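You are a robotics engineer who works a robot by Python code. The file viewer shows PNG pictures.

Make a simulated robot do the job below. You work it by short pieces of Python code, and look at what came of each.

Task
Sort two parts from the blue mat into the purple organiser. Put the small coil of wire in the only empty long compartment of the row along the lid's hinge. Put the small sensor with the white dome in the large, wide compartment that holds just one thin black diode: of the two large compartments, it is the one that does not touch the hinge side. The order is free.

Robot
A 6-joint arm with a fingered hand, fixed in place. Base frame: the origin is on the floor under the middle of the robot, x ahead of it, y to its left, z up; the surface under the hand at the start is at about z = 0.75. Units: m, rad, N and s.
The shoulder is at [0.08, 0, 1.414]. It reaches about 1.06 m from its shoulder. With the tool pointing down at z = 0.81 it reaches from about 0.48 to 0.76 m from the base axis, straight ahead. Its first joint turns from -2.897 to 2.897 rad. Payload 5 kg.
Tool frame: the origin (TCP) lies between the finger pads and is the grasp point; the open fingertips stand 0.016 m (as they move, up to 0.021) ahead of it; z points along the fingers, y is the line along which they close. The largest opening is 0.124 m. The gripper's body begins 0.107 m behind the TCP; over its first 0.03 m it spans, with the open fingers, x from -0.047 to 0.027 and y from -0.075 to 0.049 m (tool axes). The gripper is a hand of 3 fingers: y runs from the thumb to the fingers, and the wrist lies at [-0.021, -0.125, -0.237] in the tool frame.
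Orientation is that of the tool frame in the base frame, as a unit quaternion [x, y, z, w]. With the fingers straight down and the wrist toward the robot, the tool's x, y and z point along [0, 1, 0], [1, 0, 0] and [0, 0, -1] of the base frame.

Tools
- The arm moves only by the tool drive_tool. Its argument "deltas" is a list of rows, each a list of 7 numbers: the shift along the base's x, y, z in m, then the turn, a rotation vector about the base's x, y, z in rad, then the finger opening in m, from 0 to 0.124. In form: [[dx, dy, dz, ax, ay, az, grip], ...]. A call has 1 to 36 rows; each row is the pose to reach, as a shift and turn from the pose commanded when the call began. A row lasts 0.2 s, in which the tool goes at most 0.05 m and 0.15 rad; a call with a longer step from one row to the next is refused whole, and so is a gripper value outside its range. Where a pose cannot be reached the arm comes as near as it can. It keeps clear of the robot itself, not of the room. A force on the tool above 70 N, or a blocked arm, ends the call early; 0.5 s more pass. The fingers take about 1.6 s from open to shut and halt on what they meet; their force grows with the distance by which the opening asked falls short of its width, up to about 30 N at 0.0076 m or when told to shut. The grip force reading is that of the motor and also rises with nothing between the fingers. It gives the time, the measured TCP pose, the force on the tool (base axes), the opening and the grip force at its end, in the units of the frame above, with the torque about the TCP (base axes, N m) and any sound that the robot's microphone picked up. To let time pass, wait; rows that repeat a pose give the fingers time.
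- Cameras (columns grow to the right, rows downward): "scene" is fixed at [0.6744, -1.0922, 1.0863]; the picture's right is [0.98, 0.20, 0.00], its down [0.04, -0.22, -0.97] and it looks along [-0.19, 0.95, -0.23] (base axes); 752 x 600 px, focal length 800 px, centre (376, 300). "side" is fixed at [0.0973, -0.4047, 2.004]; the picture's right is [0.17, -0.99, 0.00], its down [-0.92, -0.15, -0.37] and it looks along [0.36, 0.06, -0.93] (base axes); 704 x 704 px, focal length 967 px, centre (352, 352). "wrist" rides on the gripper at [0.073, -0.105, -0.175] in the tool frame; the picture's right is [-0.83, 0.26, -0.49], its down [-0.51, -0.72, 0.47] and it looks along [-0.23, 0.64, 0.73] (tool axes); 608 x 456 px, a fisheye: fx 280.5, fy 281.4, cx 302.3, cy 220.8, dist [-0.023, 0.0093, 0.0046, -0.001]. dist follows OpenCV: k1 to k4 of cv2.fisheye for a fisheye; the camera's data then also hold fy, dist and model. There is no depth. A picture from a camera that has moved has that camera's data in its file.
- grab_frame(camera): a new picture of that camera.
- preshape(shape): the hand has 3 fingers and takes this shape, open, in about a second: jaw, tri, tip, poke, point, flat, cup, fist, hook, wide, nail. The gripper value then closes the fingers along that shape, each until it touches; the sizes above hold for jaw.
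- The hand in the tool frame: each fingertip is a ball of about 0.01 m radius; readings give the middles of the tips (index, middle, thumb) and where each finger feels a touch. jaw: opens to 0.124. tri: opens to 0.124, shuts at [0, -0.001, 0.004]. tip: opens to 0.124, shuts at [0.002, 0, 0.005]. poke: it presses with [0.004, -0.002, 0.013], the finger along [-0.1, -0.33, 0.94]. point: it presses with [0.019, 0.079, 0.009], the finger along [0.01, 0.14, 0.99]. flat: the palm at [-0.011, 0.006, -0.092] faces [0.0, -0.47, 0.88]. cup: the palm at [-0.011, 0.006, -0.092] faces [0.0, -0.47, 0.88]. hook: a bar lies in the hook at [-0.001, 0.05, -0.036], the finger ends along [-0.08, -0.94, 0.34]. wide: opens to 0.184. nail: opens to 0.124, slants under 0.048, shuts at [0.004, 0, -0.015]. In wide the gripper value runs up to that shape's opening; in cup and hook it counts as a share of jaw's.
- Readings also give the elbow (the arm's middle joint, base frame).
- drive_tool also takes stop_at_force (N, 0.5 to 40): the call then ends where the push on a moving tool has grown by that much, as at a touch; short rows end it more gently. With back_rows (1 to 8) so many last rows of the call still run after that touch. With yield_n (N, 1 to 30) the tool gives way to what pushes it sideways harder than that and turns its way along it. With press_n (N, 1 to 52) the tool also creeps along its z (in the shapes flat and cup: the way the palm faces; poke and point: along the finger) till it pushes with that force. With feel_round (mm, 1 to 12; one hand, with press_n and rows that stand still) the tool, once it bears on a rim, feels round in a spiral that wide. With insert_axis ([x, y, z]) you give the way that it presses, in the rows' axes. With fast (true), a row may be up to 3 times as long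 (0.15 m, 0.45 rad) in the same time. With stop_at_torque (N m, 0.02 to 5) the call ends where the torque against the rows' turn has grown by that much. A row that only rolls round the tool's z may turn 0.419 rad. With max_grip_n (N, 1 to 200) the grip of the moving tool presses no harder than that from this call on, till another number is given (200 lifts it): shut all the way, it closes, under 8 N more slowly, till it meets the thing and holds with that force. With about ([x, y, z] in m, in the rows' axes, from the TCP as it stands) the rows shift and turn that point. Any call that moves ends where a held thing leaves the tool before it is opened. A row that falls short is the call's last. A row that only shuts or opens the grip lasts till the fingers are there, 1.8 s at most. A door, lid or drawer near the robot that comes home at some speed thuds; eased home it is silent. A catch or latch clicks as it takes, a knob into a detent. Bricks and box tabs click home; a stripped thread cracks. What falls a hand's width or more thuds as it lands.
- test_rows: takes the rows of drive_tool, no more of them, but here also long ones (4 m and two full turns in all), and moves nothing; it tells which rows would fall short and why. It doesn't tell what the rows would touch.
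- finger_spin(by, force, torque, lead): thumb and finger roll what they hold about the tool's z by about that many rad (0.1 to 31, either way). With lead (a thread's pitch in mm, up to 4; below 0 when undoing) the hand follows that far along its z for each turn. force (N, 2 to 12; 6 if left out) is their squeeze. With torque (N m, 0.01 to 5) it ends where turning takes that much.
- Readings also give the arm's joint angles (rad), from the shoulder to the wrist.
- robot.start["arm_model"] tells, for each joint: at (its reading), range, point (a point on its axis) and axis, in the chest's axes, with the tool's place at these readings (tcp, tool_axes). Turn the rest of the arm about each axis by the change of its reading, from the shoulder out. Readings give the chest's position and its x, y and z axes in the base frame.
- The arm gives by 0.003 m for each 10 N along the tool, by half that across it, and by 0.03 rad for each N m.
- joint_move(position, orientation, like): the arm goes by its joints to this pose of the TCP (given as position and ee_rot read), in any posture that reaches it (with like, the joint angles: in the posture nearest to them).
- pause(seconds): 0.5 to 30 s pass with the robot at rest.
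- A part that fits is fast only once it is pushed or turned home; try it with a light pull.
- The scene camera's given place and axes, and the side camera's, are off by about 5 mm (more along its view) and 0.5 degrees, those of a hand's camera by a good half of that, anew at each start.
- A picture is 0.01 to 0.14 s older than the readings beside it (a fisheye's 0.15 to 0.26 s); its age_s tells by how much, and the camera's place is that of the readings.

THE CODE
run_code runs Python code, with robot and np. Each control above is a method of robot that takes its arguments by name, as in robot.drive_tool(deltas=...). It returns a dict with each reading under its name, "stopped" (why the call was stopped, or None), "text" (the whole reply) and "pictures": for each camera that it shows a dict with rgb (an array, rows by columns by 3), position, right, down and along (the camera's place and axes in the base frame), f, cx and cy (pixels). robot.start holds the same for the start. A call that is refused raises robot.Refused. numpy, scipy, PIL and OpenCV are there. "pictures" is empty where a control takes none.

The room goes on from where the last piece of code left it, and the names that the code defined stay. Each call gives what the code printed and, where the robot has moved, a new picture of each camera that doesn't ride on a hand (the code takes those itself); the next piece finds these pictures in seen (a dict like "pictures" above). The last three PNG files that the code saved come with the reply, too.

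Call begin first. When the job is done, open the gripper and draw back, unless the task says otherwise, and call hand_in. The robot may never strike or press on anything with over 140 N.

Request:
begin()

```text
The code runs in /workdir/runs/start0.
time_s: 0.0
position: [0.6443, -0.4189, 0.9774]
ee_rot: [0.708, 0.706, 0.0, 0.0]
ft_force: [1.0, -0.4, 0.2]
torque: [-0.03, 0.0, 0.0]
grip_width: 0.1237
gripper_force: 0.0
shape: jaw
fingertips: [[0.0087, 0.0707, 0.0033], [-0.0164, 0.0716, 0.0051], [0.0003, -0.0715, 0.0015]]
joint angles: [0.787, 0.614, 0.0, 1.388, 0.442, -1.518, -0.702]
elbow: [0.2718, -0.1918, 1.0974]
chest position: [0.0004, -0.001, 1.4137]
chest axes: [[1.0, 0.0, 0.0], [0.0, 1.0, 0.0001], [0.0, -0.0001, 1.0]]
at 0 s; pictures: scene, side
```

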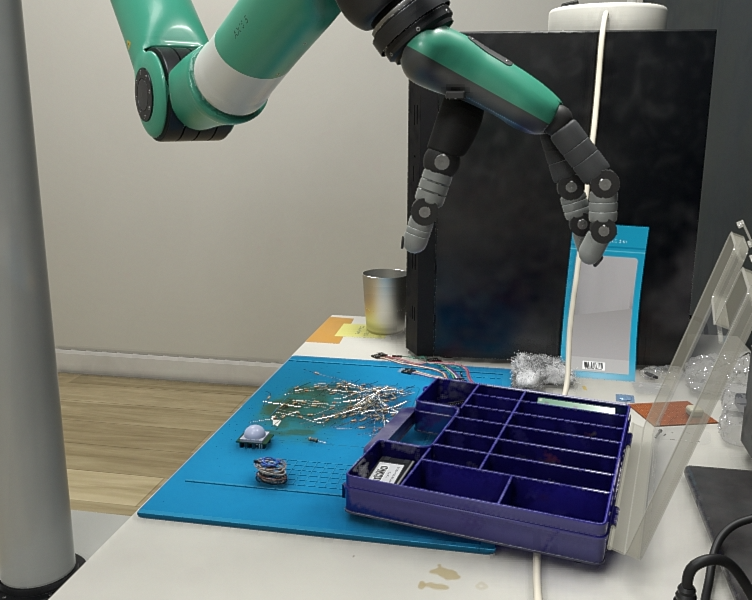

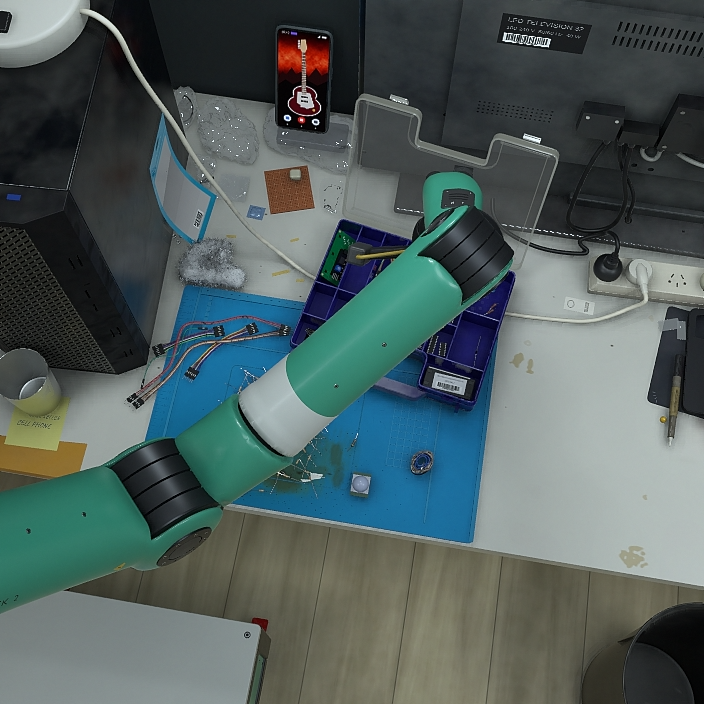

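```python
from PIL import Image
import cv2, json
print(robot.start.keys())
print(robot.start['arm_model'])
for c,p in robot.start['pictures'].items():
    print(c,{k:v for k,v in p.items() if k!='rgb'})
r=robot.grab_frame(camera='wrist')
print(r.keys())
p=r['pictures']['wrist']
print({k:v for k,v in p.items() if k!='rgb'})
Image.fromarray(p['rgb']).resize((1216,912),Image.LANCZOS).save('w.png')
s=robot.start['pictures']['scene']['rgb']
Image.fromarray(s[340:600,200:680]).resize((1440,780),Image.LANCZOS).save('s.png')
```

```text
dict_keys(['stopped', 'text', 'time_s', 'position', 'ee_rot', 'ft_force', 'torque', 'grip_width', 'gripper_force', 'shape', 'fingertips', 'joint angles', 'elbow', 'chest position', 'chest axes', 'pictures', 'arm_model'])
{'at': [0.78732, 0.61418, 0.0, 1.38701, 0.44104, -1.51791, -0.70075], 'range': [[-2.86234, 2.86234], [-1.15192, 2.16421], [0.0, 0.0], [0.03491, 2.56563], [-2.86234, 2.86234], [-2.00713, 0.95993], [-3.00197, 3.00197]], 'point': [[0.08, 0.0001, 0.1069], [0.08, 0.0001, 0.0002], [0.1306, -0.0508, -0.1016], [0.2716, -0.1923, -0.3161], [0.3588, -0.2798, -0.303], [0.5193, -0.441, -0.1986], [0.5614, -0.441, -0.2545]], 'axis': [[0.0, -0.0001, -1.0], [-0.7085, -0.7057, 0.0], [0.0, 0.0, 0.0], [-0.7085, -0.7057, 0.0], [0.6414, -0.6439, 0.4172], [-0.515, -0.7644, -0.3879], [0.6018, -0.0001, -0.7987]], 'slides': [False, False, False, False, False, False, False], 'tcp': [0.6441, -0.4196, -0.4361], 'tool_axes': [[0.0, 1.0, -0.0001], [1.0, 0.0, -0.0001], [-0.0001, -0.0001, -1.0]]}
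scene {'position': array([ 0.6744, -1.0922,  1.0863]), 'right': array([0.9807, 0.1954, 0.    ]), 'down': array([ 0.0446, -0.224 , -0.9736]), 'along': array([-0.1902,  0.9548, -0.2284]), 'f': 799.7, 'cx': 376.0, 'cy': 300.0, 'age_s': 0.107}
wrist {'position': array([ 0.539 , -0.3472,  1.1519]), 'right': array([ 0.2625, -0.8302,  0.4917]), 'down': array([-0.7226, -0.5068, -0.47  ]), 'along': array([ 0.6395, -0.2319, -0.733 ]), 'f': 280.5, 'cx': 302.3, 'cy': 220.8, 'fy': 281.4, 'dist': array([-0.023 ,  0.0093,  0.0046, -0.001 ]), 'model': 'fisheye', 'age_s': 0.231}
side {'position': array([ 0.0973, -0.4047,  2.004 ]), 'right': array([ 0.1657, -0.9862,  0.    ]), 'down': array([-0.9171, -0.1541, -0.3677]), 'along': array([ 0.3626,  0.0609, -0.93  ]), 'f': 967.1, 'cx': 352.0, 'cy': 352.0, 'age_s': 0.118}
dict_keys(['stopped', 'text', 'taken', 'pictures'])
{'position': array([ 0.539 , -0.3472,  1.1519]), 'right': array([ 0.2625, -0.8302,  0.4917]), 'down': array([-0.7226, -0.5068, -0.47  ]), 'along': array([ 0.6395, -0.2319, -0.733 ]), 'f': 280.5, 'cx': 302.3, 'cy': 220.8, 'fy': 281.4, 'dist': array([-0.023 ,  0.0093,  0.0046, -0.001 ]), 'model': 'fisheye', 'age_s': 0.231}
at 0 s; pictures: w.png, s.png
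```

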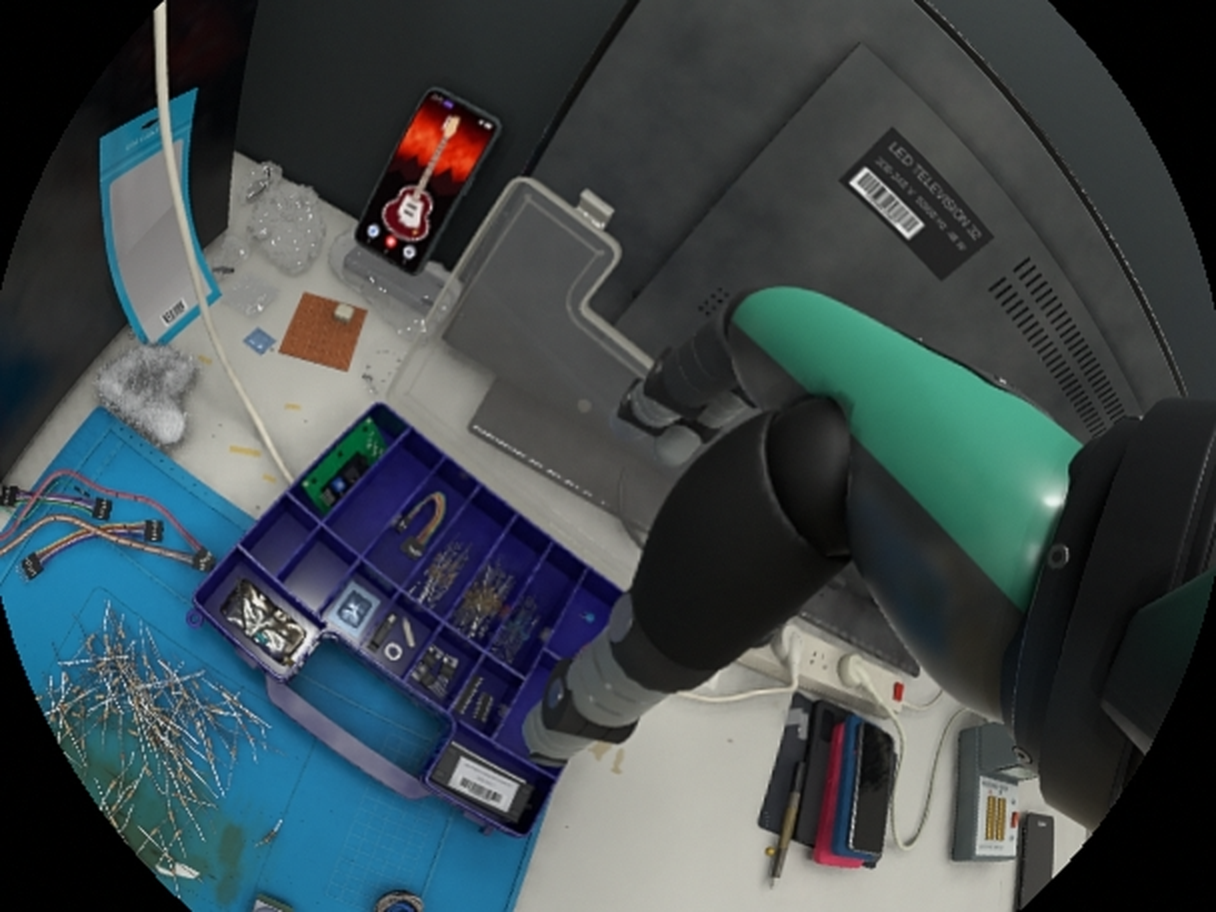

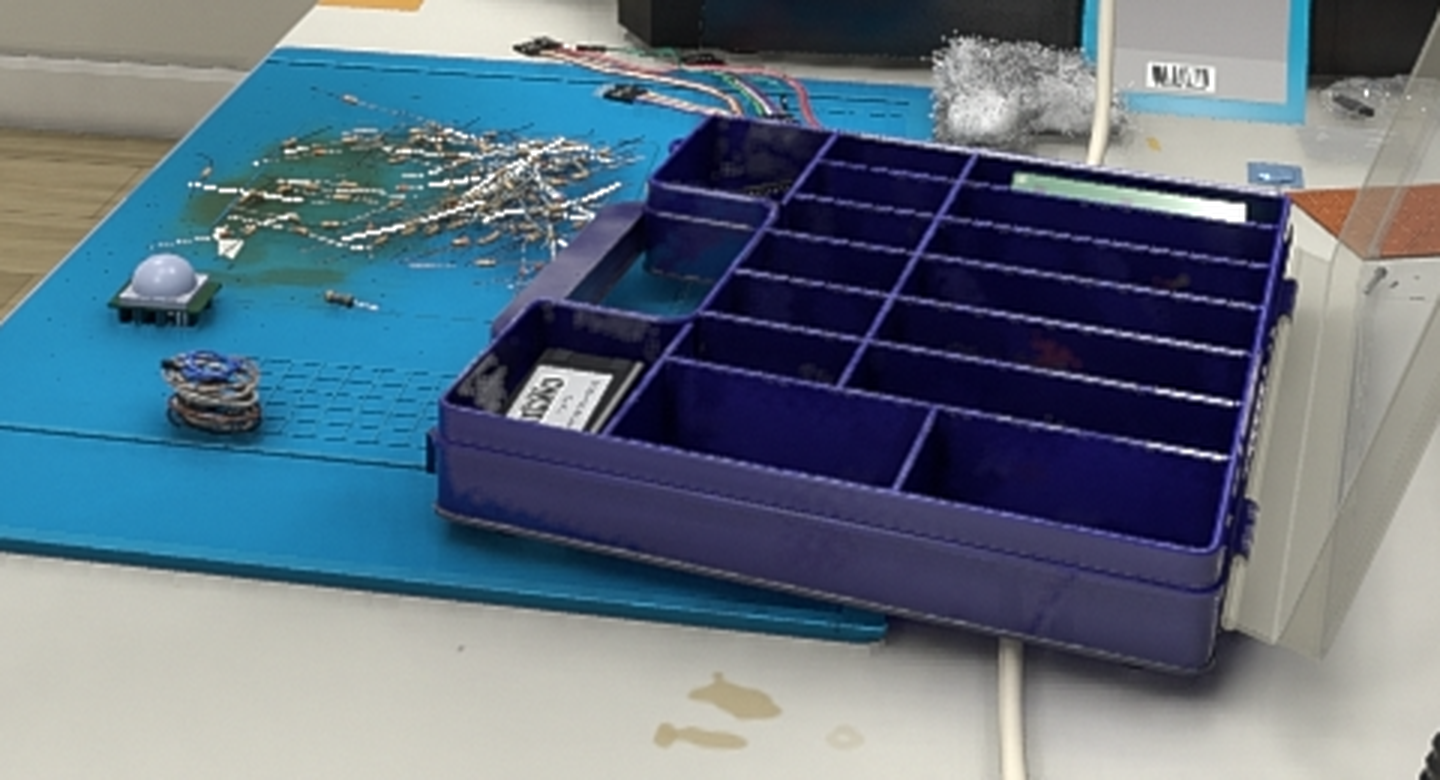

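```python
from scipy.spatial.transform import Rotation as R
np.set_printoptions(precision=4,suppress=True)
def axes(p): return np.array([p['right'],p['down'],p['along']],float)
def ray(p,u,v):
    if p.get('model')=='fisheye':
        K=np.array([[p['f'],0,p['cx']],[0,p['fy'],p['cy']],[0,0,1.]])
        xd=(u-p['cx'])/p['f']; yd=(v-p['cy'])/p['fy']; td=np.hypot(xd,yd); k=p['dist']; t=td
        for _ in range(20):
            t=td/(1+k[0]*t**2+k[1]*t**4+k[2]*t**6+k[3]*t**8)
        d=np.array([np.sin(t)*xd/max(td,1e-9),np.sin(t)*yd/max(td,1e-9),np.cos(t)])
    else:
        d=np.array([(u-p['cx'])/p['f'],(v-p['cy'])/p['f'],1.])
    d=axes(p).T@d
    return np.array(p['position'],float),d/np.linalg.norm(d)
def proj(p,X):
    X=np.asarray(X,float); c=(X-p['position'])@axes(p).T
    if p.get('model')=='fisheye':
        rr=np.hypot(c[...,0],c[...,1]); t=np.arctan2(rr,c[...,2]); k=p['dist']
        td=t*(1+k[0]*t**2+k[1]*t**4+k[2]*t**6+k[3]*t**8)
        return np.stack([p['cx']+p['f']*td*c[...,0]/np.maximum(rr,1e-9),p['cy']+p['fy']*td*c[...,1]/np.maximum(rr,1e-9)],-1)
    return np.stack([p['cx']+p['f']*c[...,0]/c[...,2],p['cy']+p['f']*c[...,1]/c[...,2]],-1)
def onz(p,u,v,z):
    o,d=ray(p,u,v); return o+d*(z-o[2])/d[2]
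def tri(*obs):
    A=np.zeros((3,3));b=np.zeros(3);L=[]
    for p,u,v in obs:
        o,d=ray(p,u,v);M=np.eye(3)-np.outer(d,d);A+=M;b+=M@o;L.append((o,M))
    X=np.linalg.solve(A,b)
    return X,[round(float(np.linalg.norm(M@(X-o))),4) for o,M in L]
def crop(p,box,s,name,gamma=1.0):
    x0,y0,x1,y1=box
    a=p['rgb'][y0:y1,x0:x1]
    if gamma!=1: a=(255*(a/255.)**gamma).astype(np.uint8)
    Image.fromarray(a).resize((int((x1-x0)*s),int((y1-y0)*s)),Image.BICUBIC).save(name)
S0=robot.start['pictures']['scene'];D0=robot.start['pictures']['side'];W0=p
print('dome',tri((S0,255,431),(D0,360,484)))
print('coil',tri((S0,271,466),(D0,422,461)))
print('mat corner',tri((S0,138,514),(D0,473,541)))
print('box corner near-left',tri((S0,347,473),(D0,472,406)))
print('box corner hinge right',tri((S0,606,523),(D0,515,274)))
print('box corner hinge far',tri((S0,630,405),(D0,343,220),(W0,190,202)))
print('lid',tri((S0,742,222),(D0,558,152)))
print('pc',tri((S0,408,31),(D0,68,192)))
crop(D0,(280,180,540,520),4,'d.png')
```

```text
dome (array([ 0.4006, -0.3638,  0.7674]), [0.0022, 0.0022])
coil (array([ 0.4439, -0.4396,  0.7674]), [0.0014, 0.0014])
mat corner (array([ 0.3527, -0.5203,  0.7519]), [0.0003, 0.0003])
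box corner near-left (array([ 0.5256, -0.4925,  0.7913]), [0.0048, 0.0048])
box corner hinge right (array([ 0.7314, -0.5298,  0.787 ]), [0.0056, 0.0056])
box corner hinge far (array([ 0.773 , -0.2812,  0.7898]), [0.0069, 0.0048, 0.0041])
lid (array([ 0.7951, -0.5435,  1.0109]), [0.0121, 0.0121])
pc (array([ 0.5193, -0.0567,  1.1911]), [0.012, 0.012])
at 0 s; pictures: d.png
```

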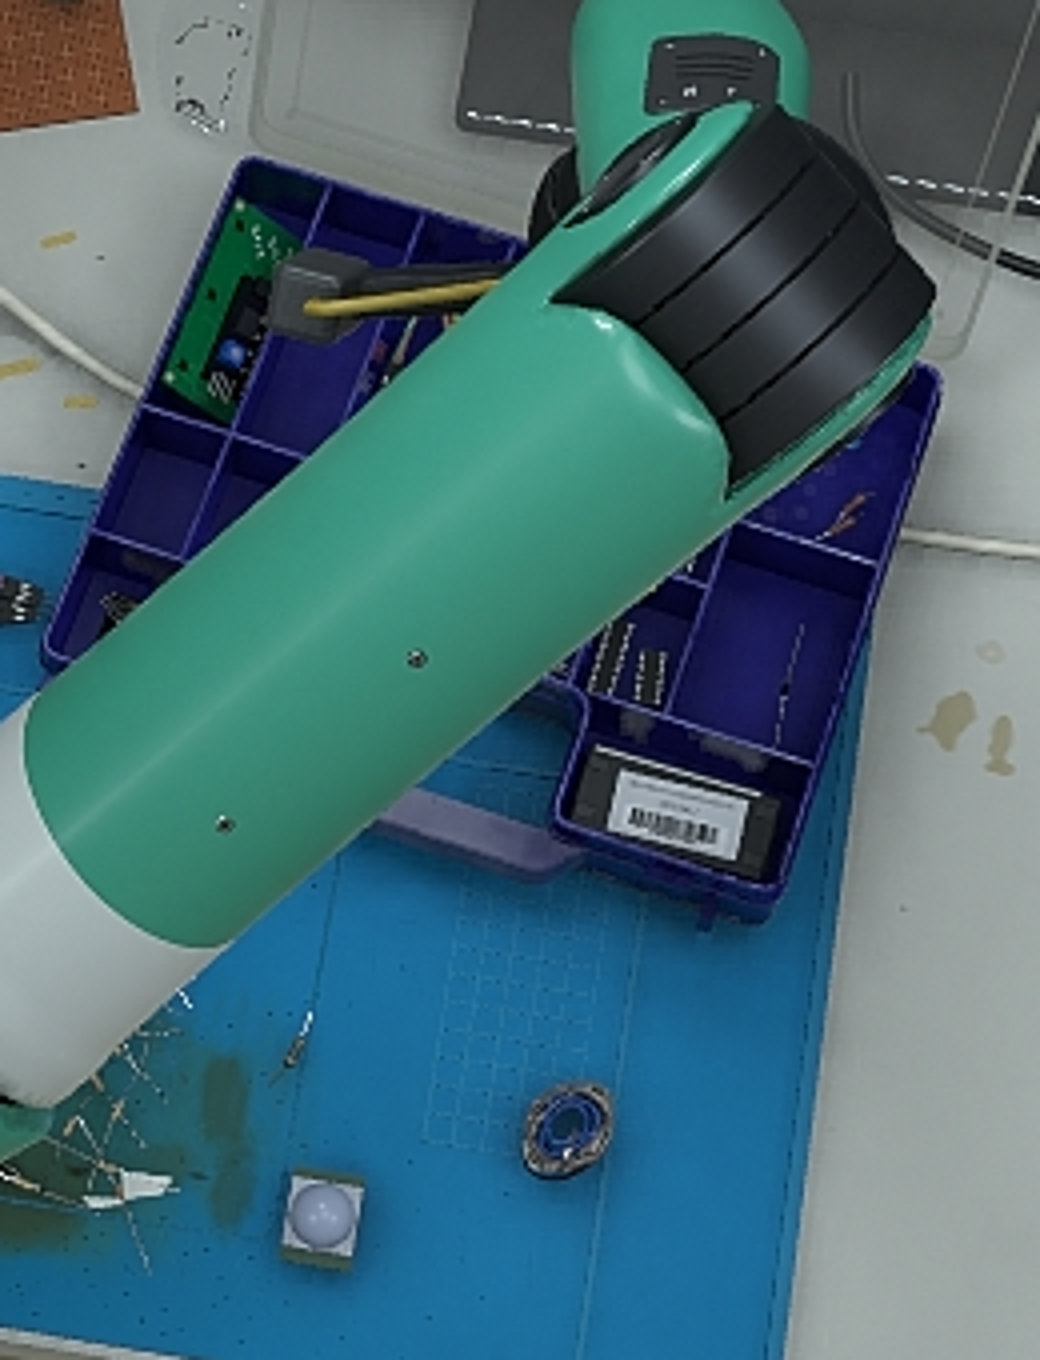

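```python
R0=R.from_matrix(np.array([[0,1,0],[1,0,0],[0,0,-1.]]).T)
st={'pos':np.array(robot.start['position']),'rot':R.from_quat(robot.start['ee_rot']),'grip':0.124}
def show(r):
    print({k:r.get(k) for k in ['stopped','time_s','position','ee_rot','ft_force','torque','grip_width','gripper_force','fingertips','joint angles','elbow']})
def upd(r):
    global last
    last=r
    st['pos']=np.array(r['position']);st['rot']=R.from_quat(r['ee_rot'])
def rows_to(pos,rot=None,grip=None,step=0.03,astep=0.1,hold=0):
    d=np.array(pos,float)-st['pos']
    rv=np.zeros(3) if rot is None else (rot*st['rot'].inv()).as_rotvec()
    g=st['grip'] if grip is None else grip
    n=int(max(1,np.ceil(np.linalg.norm(d)/step),np.ceil(np.linalg.norm(rv)/astep)))
    rows=[list(d*(i+1)/n)+list(rv*(i+1)/n)+[g] for i in range(n)]
    return [[float(x) for x in w] for w in rows+[rows[-1]]*hold]
def go(pos,rot=None,grip=None,step=0.03,astep=0.1,hold=0,quiet=False,**kw):
    rows=rows_to(pos,rot,grip,step,astep,hold)
    r=robot.drive_tool(deltas=rows,**kw)
    if grip is not None: st['grip']=grip
    upd(r)
    if not quiet: print(r['text'])
    return r
def test(pos,rot=None):
    r=robot.test_rows(deltas=rows_to(pos,rot,step=0.05,astep=0.15)); print(r['text'])
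def Rz(deg): return R.from_rotvec([0,0,np.radians(deg)])
def grab(c): return robot.grab_frame(camera=c)['pictures'][c]
for pos in [(0.45,-0.55,0.98),(0.444,-0.44,0.765),(0.40,-0.364,0.765),(0.71,-0.33,0.78),(0.61,-0.48,0.78)]:
    for a in [0,-12,-45,-90]:
        print(pos,a,end=' ');test(pos,Rz(a)*R0)
```

```text
(0.45, -0.55, 0.98) 0 every row is in reach
fingertips at the last pose, as now bent (base frame): [[0.521, -0.542, 0.976], [0.522, -0.567, 0.975], [0.378, -0.551, 0.978]]
(0.45, -0.55, 0.98) -12 every row is in reach
fingertips at the last pose, as now bent (base frame): [[0.521, -0.557, 0.976], [0.517, -0.581, 0.975], [0.379, -0.536, 0.978]]
(0.45, -0.55, 0.98) -45 every row is in reach
fingertips at the last pose, as now bent (base frame): [[0.507, -0.594, 0.976], [0.49, -0.613, 0.975], [0.399, -0.5, 0.978]]
(0.45, -0.55, 0.98) -90 every row is in reach
fingertips at the last pose, as now bent (base frame): [[0.459, -0.622, 0.976], [0.434, -0.623, 0.975], [0.45, -0.479, 0.978]]
(0.444, -0.44, 0.765) 0 every row is in reach
fingertips at the last pose, as now bent (base frame): [[0.515, -0.432, 0.761], [0.516, -0.457, 0.76], [0.372, -0.441, 0.763]]
(0.444, -0.44, 0.765) -12 every row is in reach
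fingertips at the last pose, as now bent (base frame): [[0.515, -0.447, 0.761], [0.511, -0.471, 0.76], [0.373, -0.426, 0.763]]
(0.444, -0.44, 0.765) -45 every row is in reach
fingertips at the last pose, as now bent (base frame): [[0.501, -0.484, 0.761], [0.484, -0.503, 0.76], [0.393, -0.39, 0.763]]
(0.444, -0.44, 0.765) -90 every row is in reach
fingertips at the last pose, as now bent (base frame): [[0.453, -0.512, 0.761], [0.428, -0.513, 0.76], [0.444, -0.369, 0.763]]
(0.4, -0.364, 0.765) 0 every row is in reach
fingertips at the last pose, as now bent (base frame): [[0.471, -0.356, 0.761], [0.472, -0.381, 0.76], [0.328, -0.365, 0.763]]
(0.4, -0.364, 0.765) -12 every row is in reach
fingertips at the last pose, as now bent (base frame): [[0.471, -0.371, 0.761], [0.467, -0.395, 0.76], [0.329, -0.35, 0.763]]
(0.4, -0.364, 0.765) -45 every row is in reach
fingertips at the last pose, as now bent (base frame): [[0.457, -0.408, 0.761], [0.44, -0.427, 0.76], [0.349, -0.314, 0.763]]
(0.4, -0.364, 0.765) -90 every row is in reach
fingertips at the last pose, as now bent (base frame): [[0.409, -0.436, 0.761], [0.384, -0.437, 0.76], [0.4, -0.293, 0.763]]
(0.71, -0.33, 0.78) 0 every row is in reach
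fingertips at the last pose, as now bent (base frame): [[0.781, -0.322, 0.776], [0.782, -0.347, 0.775], [0.638, -0.331, 0.778]]
(0.71, -0.33, 0.78) -12 every row is in reach
fingertips at the last pose, as now bent (base frame): [[0.781, -0.337, 0.776], [0.777, -0.361, 0.775], [0.639, -0.316, 0.778]]
(0.71, -0.33, 0.78) -45 every row is in reach
fingertips at the last pose, as now bent (base frame): [[0.767, -0.374, 0.776], [0.75, -0.393, 0.775], [0.659, -0.28, 0.778]]
(0.71, -0.33, 0.78) -90 every row is in reach
fingertips at the last pose, as now bent (base frame): [[0.719, -0.402, 0.776], [0.694, -0.403, 0.775], [0.71, -0.259, 0.778]]
(0.61, -0.48, 0.78) 0 every row is in reach
fingertips at the last pose, as now bent (base frame): [[0.681, -0.472, 0.776], [0.682, -0.497, 0.775], [0.538, -0.481, 0.778]]
(0.61, -0.48, 0.78) -12 every row is in reach
fingertips at the last pose, as now bent (base frame): [[0.681, -0.487, 0.776], [0.677, -0.511, 0.775], [0.539, -0.466, 0.778]]
(0.61, -0.48, 0.78) -45 every row is in reach
fingertips at the last pose, as now bent (base frame): [[0.667, -0.524, 0.776], [0.65, -0.543, 0.775], [0.559, -0.43, 0.778]]
(0.61, -0.48, 0.78) -90 every row is in reach
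fingertips at the last pose, as now bent (base frame): [[0.619, -0.552, 0.776], [0.594, -0.553, 0.775], [0.61, -0.409, 0.778]]
at 0 s; pictures: scene, side
```

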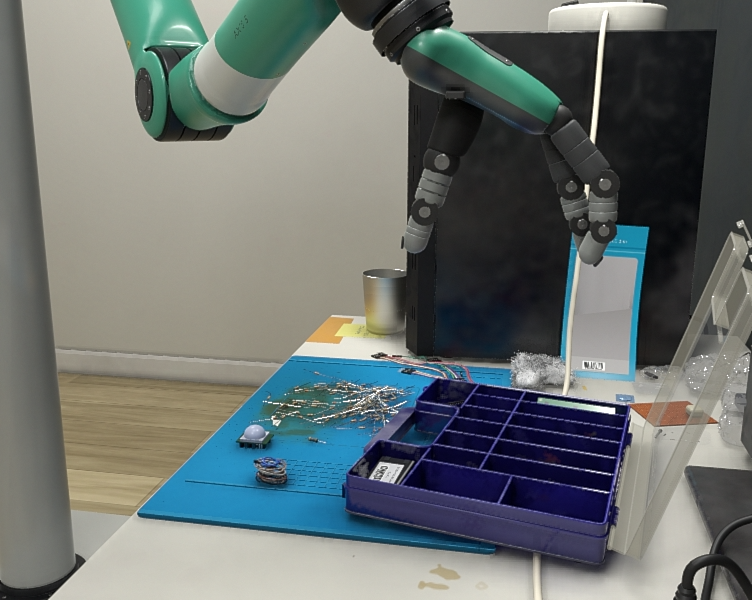

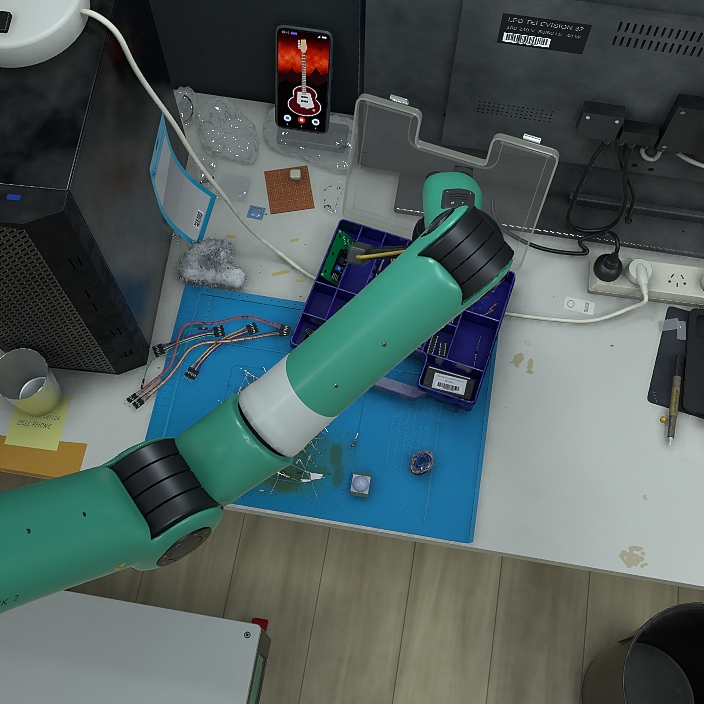

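```python
r=go((0.42,-0.53,0.93),R0,hold=2)
W1=grab('wrist');D1=grab('side');S1=grab('scene')
crop(W1,(0,0,608,456),2,'w.png')
crop(D1,(280,200,530,430),5,'d.png',0.7)
```

```text
time_s: 2.4
position: [0.4199, -0.5303, 0.9298]
ee_rot: [0.708, 0.706, 0.001, 0.001]
ft_force: [-0.9, -0.4, -0.5]
mean force: [-0.36, -0.54, -0.53]
torque: [0.0, 0.03, 0.02]
grip_width: 0.1238
gripper_force: 0.1
shape: jaw
fingertips: [[0.0087, 0.0707, 0.0033], [-0.0164, 0.0716, 0.0051], [0.0003, -0.0715, 0.0015]]
joint angles: [1.201, 0.504, 0.0, 1.44, 0.6, -1.66, -1.058]
elbow: [0.1654, -0.2209, 1.0718]
joints allow a turn about the tool's z of: [2.618, -1.571]
chest position: [0.0003, -0.001, 1.4137]
chest axes: [[1.0, 0.0, 0.0001], [0.0, 1.0, 0.0001], [-0.0001, -0.0001, 1.0]]
at 2 s; pictures: scene, side, w.png, d.png
```

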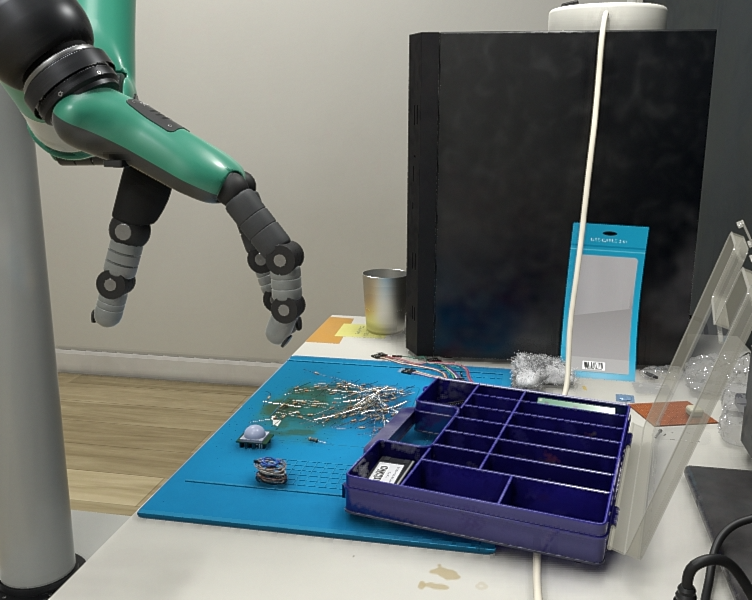

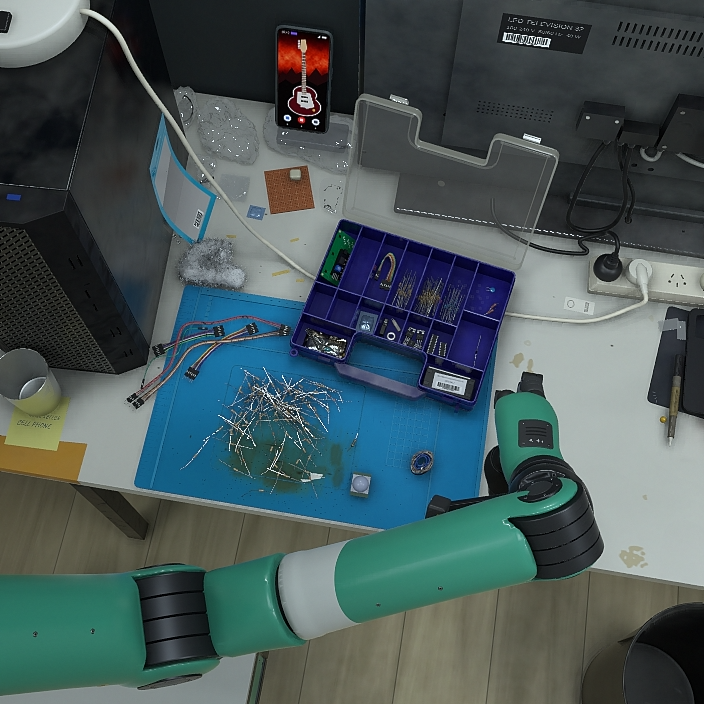

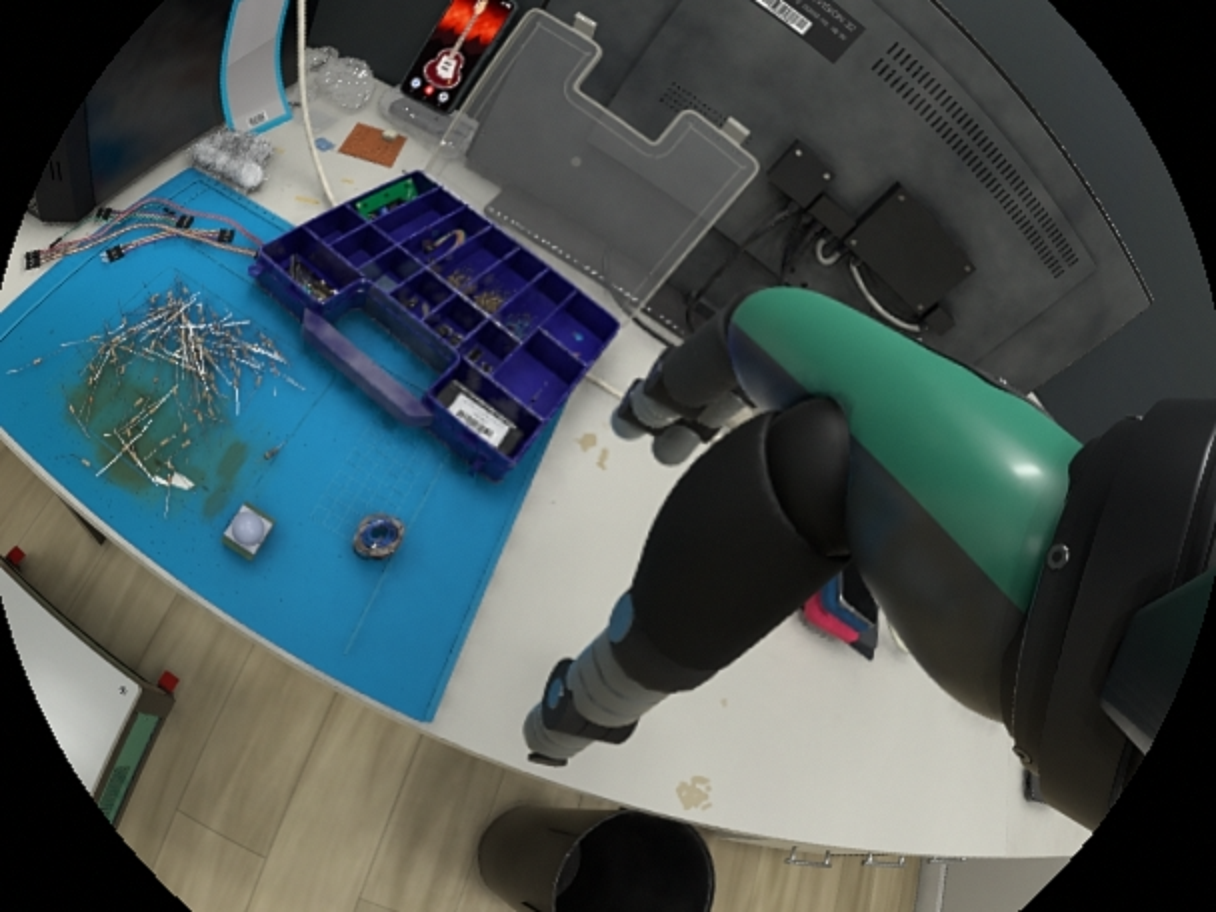

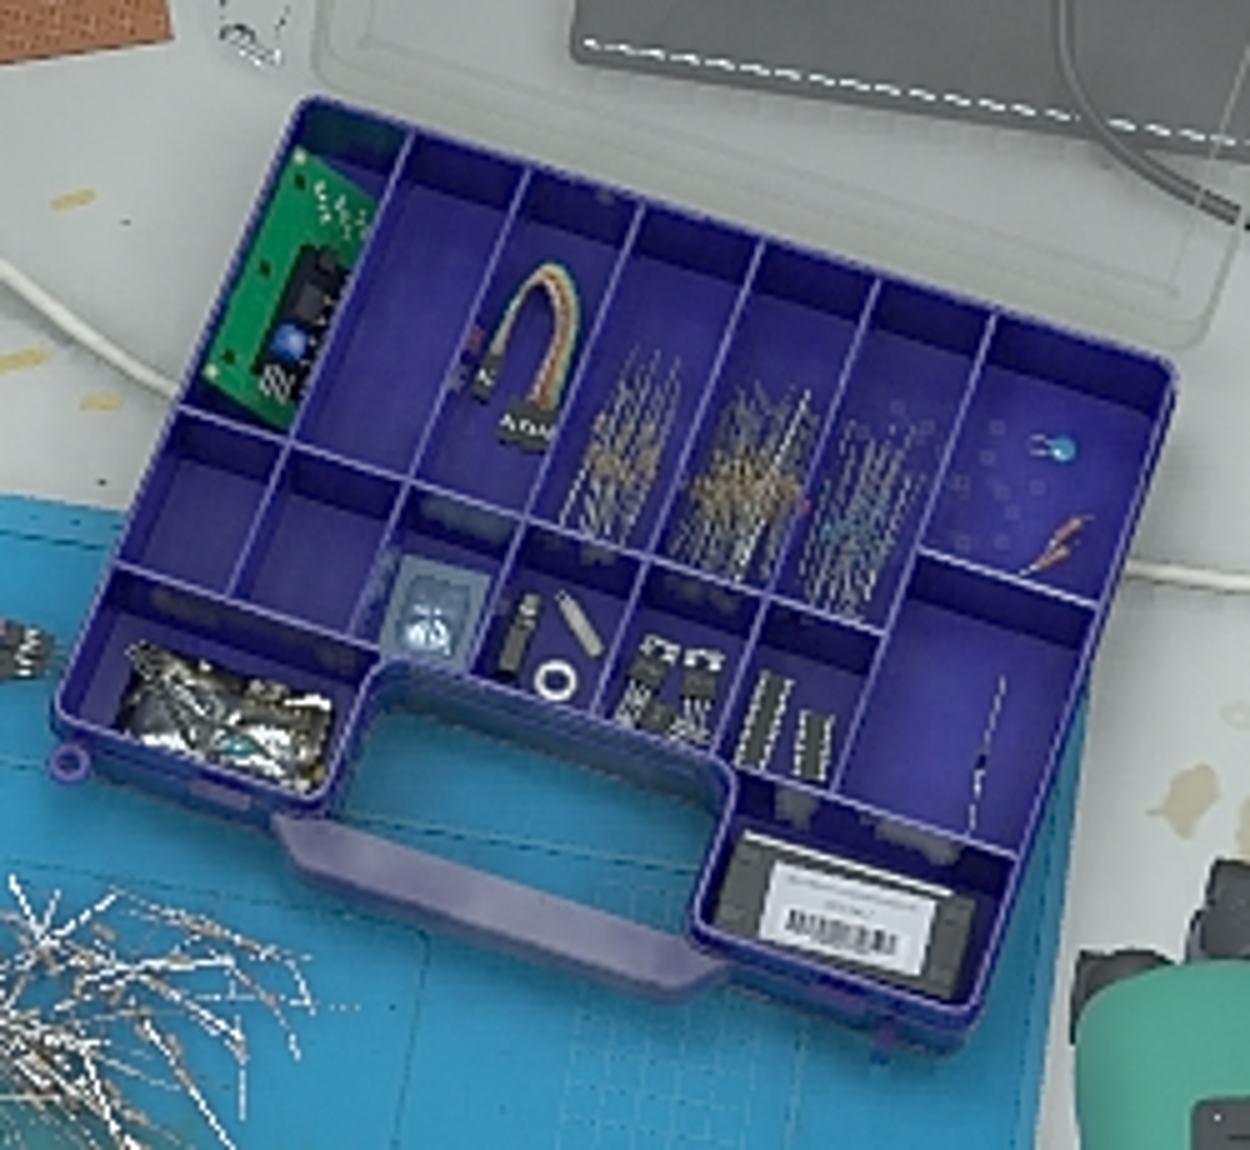

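```python
r=robot.preshape(shape='tip');print(r['text']);upd(r)
r=go(st['pos'],grip=0.045,hold=2)
Wt=grab('wrist');St=grab('scene')
crop(Wt,(0,0,608,456),2,'w.png')
crop(St,(40,100,340,400),3,'s.png')
r=go(st['pos'],grip=0.03,hold=2)
St2=grab('scene');crop(St2,(40,100,340,400),3,'s2.png')
```

```text
time_s: 3.3
position: [0.4202, -0.5301, 0.9298]
ee_rot: [0.708, 0.706, 0.0, 0.0]
ft_force: [-0.3, 0.3, 0.0]
torque: [0.02, -0.04, 0.0]
grip_width: 0.1191
gripper_force: 0.1
shape: tip
fingertips: [[0.001, 0.0671, 0.0043], [-0.0126, -0.0041, -0.0514], [0.0003, -0.0715, 0.0015]]
joint angles: [1.199, 0.504, 0.0, 1.442, 0.599, -1.66, -1.056]
elbow: [0.1632, -0.2194, 1.0683]
chest position: [0.0004, -0.001, 1.4137]
chest axes: [[1.0, 0.0, 0.0], [0.0, 1.0, 0.0001], [0.0, -0.0001, 1.0]]
time_s: 5.5
position: [0.4203, -0.5301, 0.9298]
ee_rot: [0.708, 0.706, 0.0, 0.0]
ft_force: [0.1, 0.8, 0.3]
mean force: [-0.04, 0.03, 0.18]
torque: [-0.01, 0.02, 0.01]
grip_width: 0.043
gripper_force: 0.1
shape: tip
fingertips: [[0.001, 0.0314, 0.0059], [-0.0132, -0.005, -0.0567], [0.0001, -0.0321, 0.0026]]
joint angles: [1.199, 0.504, 0.0, 1.44, 0.599, -1.66, -1.056]
elbow: [0.1632, -0.2194, 1.0683]
joints allow a turn about the tool's z of: [2.618, -1.571]
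chest position: [0.0004, -0.001, 1.4137]
chest axes: [[1.0, 0.0, 0.0], [0.0, 1.0, 0.0001], [0.0, -0.0001, 1.0]]
time_s: 7.0
position: [0.4202, -0.5301, 0.9298]
ee_rot: [0.708, 0.706, 0.0, 0.0]
ft_force: [-0.6, -0.3, 0.4]
mean force: [0.09, 0.03, 0.05]
torque: [-0.04, -0.02, 0.01]
grip_width: 0.0275
gripper_force: 0.1
shape: tip
fingertips: [[0.0019, 0.0234, 0.0046], [-0.0128, -0.0044, -0.0577], [0.0, -0.0265, 0.0021]]
joint angles: [1.199, 0.504, 0.0, 1.44, 0.599, -1.66, -1.056]
elbow: [0.1632, -0.2194, 1.0683]
joints allow a turn about the tool's z of: [2.618, -1.571]
chest position: [0.0004, -0.001, 1.4137]
chest axes: [[1.0, 0.0, 0.0], [0.0, 1.0, 0.0001], [0.0, -0.0001, 1.0]]
at 7 s; pictures: scene, side, w.png, s.png, s2.png
```

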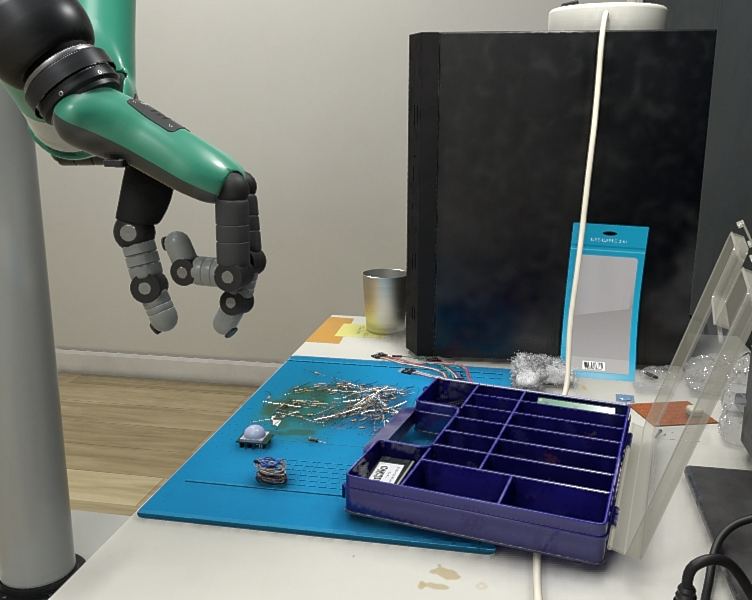

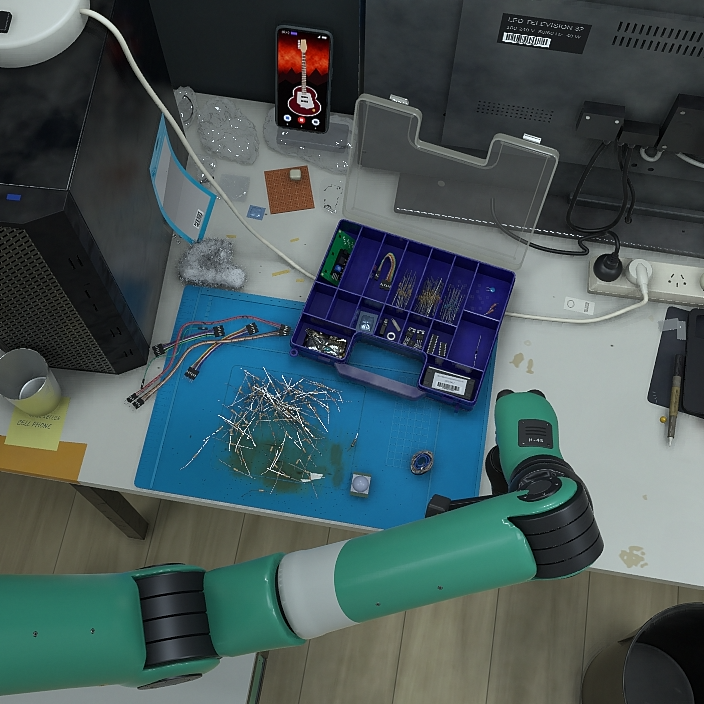

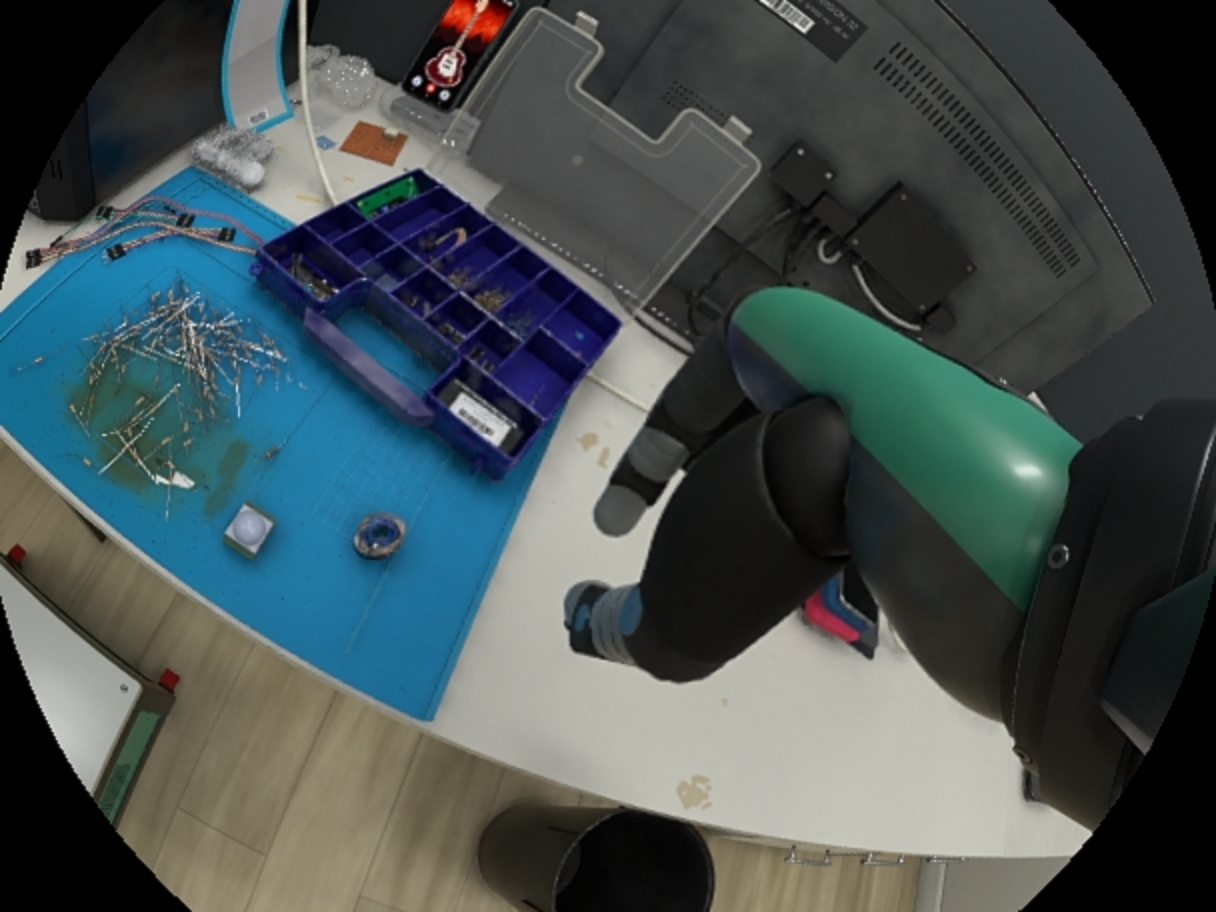

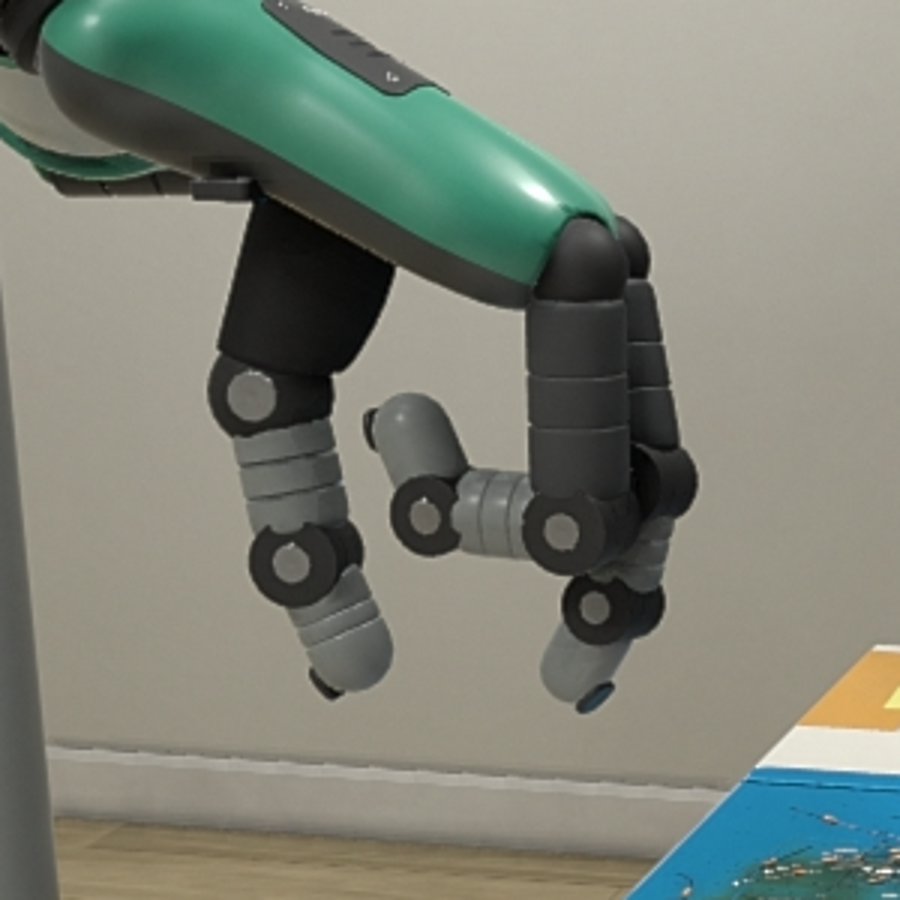

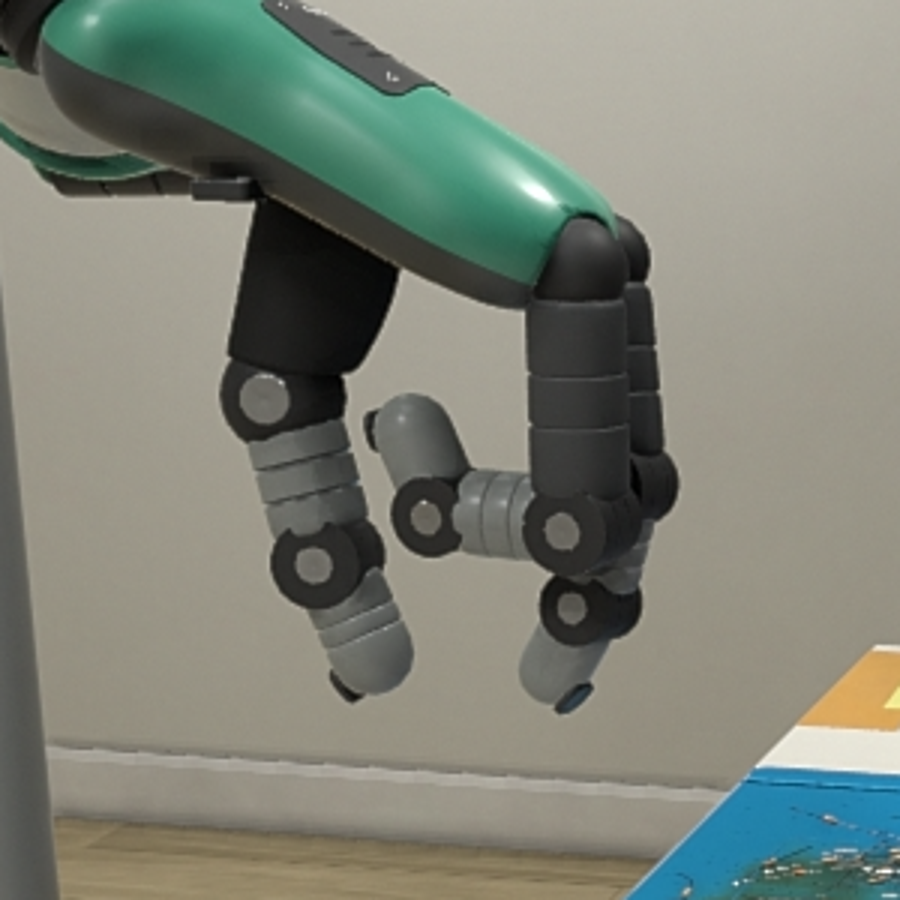

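```python
views={'W0':W0,'W1':W1,'Wt':Wt}
r=go((0.45,-0.47,0.84),R0,grip=0.06,hold=3,quiet=True);show(r)
views['A']=grab('wrist');SA=grab('scene');rA=r
r=go((0.41,-0.39,0.83),R0,hold=3,quiet=True);show(r)
views['B']=grab('wrist');SB=grab('scene');rB=r
crop(views['A'],(0,0,608,456),2,'a.png',0.8)
crop(views['B'],(0,0,608,456),2,'b.png',0.8)
```

```text
{'stopped': None, 'time_s': 8.5, 'position': [0.4513, -0.4708, 0.84], 'ee_rot': [0.704, 0.71, -0.001, 0.0], 'ft_force': [0.2, -0.2, -0.6], 'torque': [0.02, -0.03, 0.02], 'grip_width': 0.0588, 'gripper_force': 0.1, 'fingertips': [[0.0002, 0.0405, 0.0052], [-0.0128, -0.0044, -0.0577], [0.0002, -0.0417, 0.0029]], 'joint angles': [1.108, 0.36, 0.0, 1.422, 0.572, -1.48, -1.08], 'elbow': [0.1607, -0.1629, 1.039]}
{'stopped': None, 'time_s': 10.0, 'position': [0.4084, -0.39, 0.8304], 'ee_rot': [0.708, 0.706, -0.001, 0.0], 'ft_force': [0.1, 0.0, -0.2], 'torque': [-0.02, -0.01, 0.0], 'grip_width': 0.0583, 'gripper_force': 0.0, 'fingertips': [[0.0002, 0.0405, 0.0052], [-0.0128, -0.0044, -0.0577], [0.0002, -0.0417, 0.0029]], 'joint angles': [1.11, 0.131, 0.0, 1.712, 0.569, -1.527, -1.042], 'elbow': [0.1226, -0.086, 1.0076]}
at 10 s; pictures: scene, side, a.png, b.png
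```

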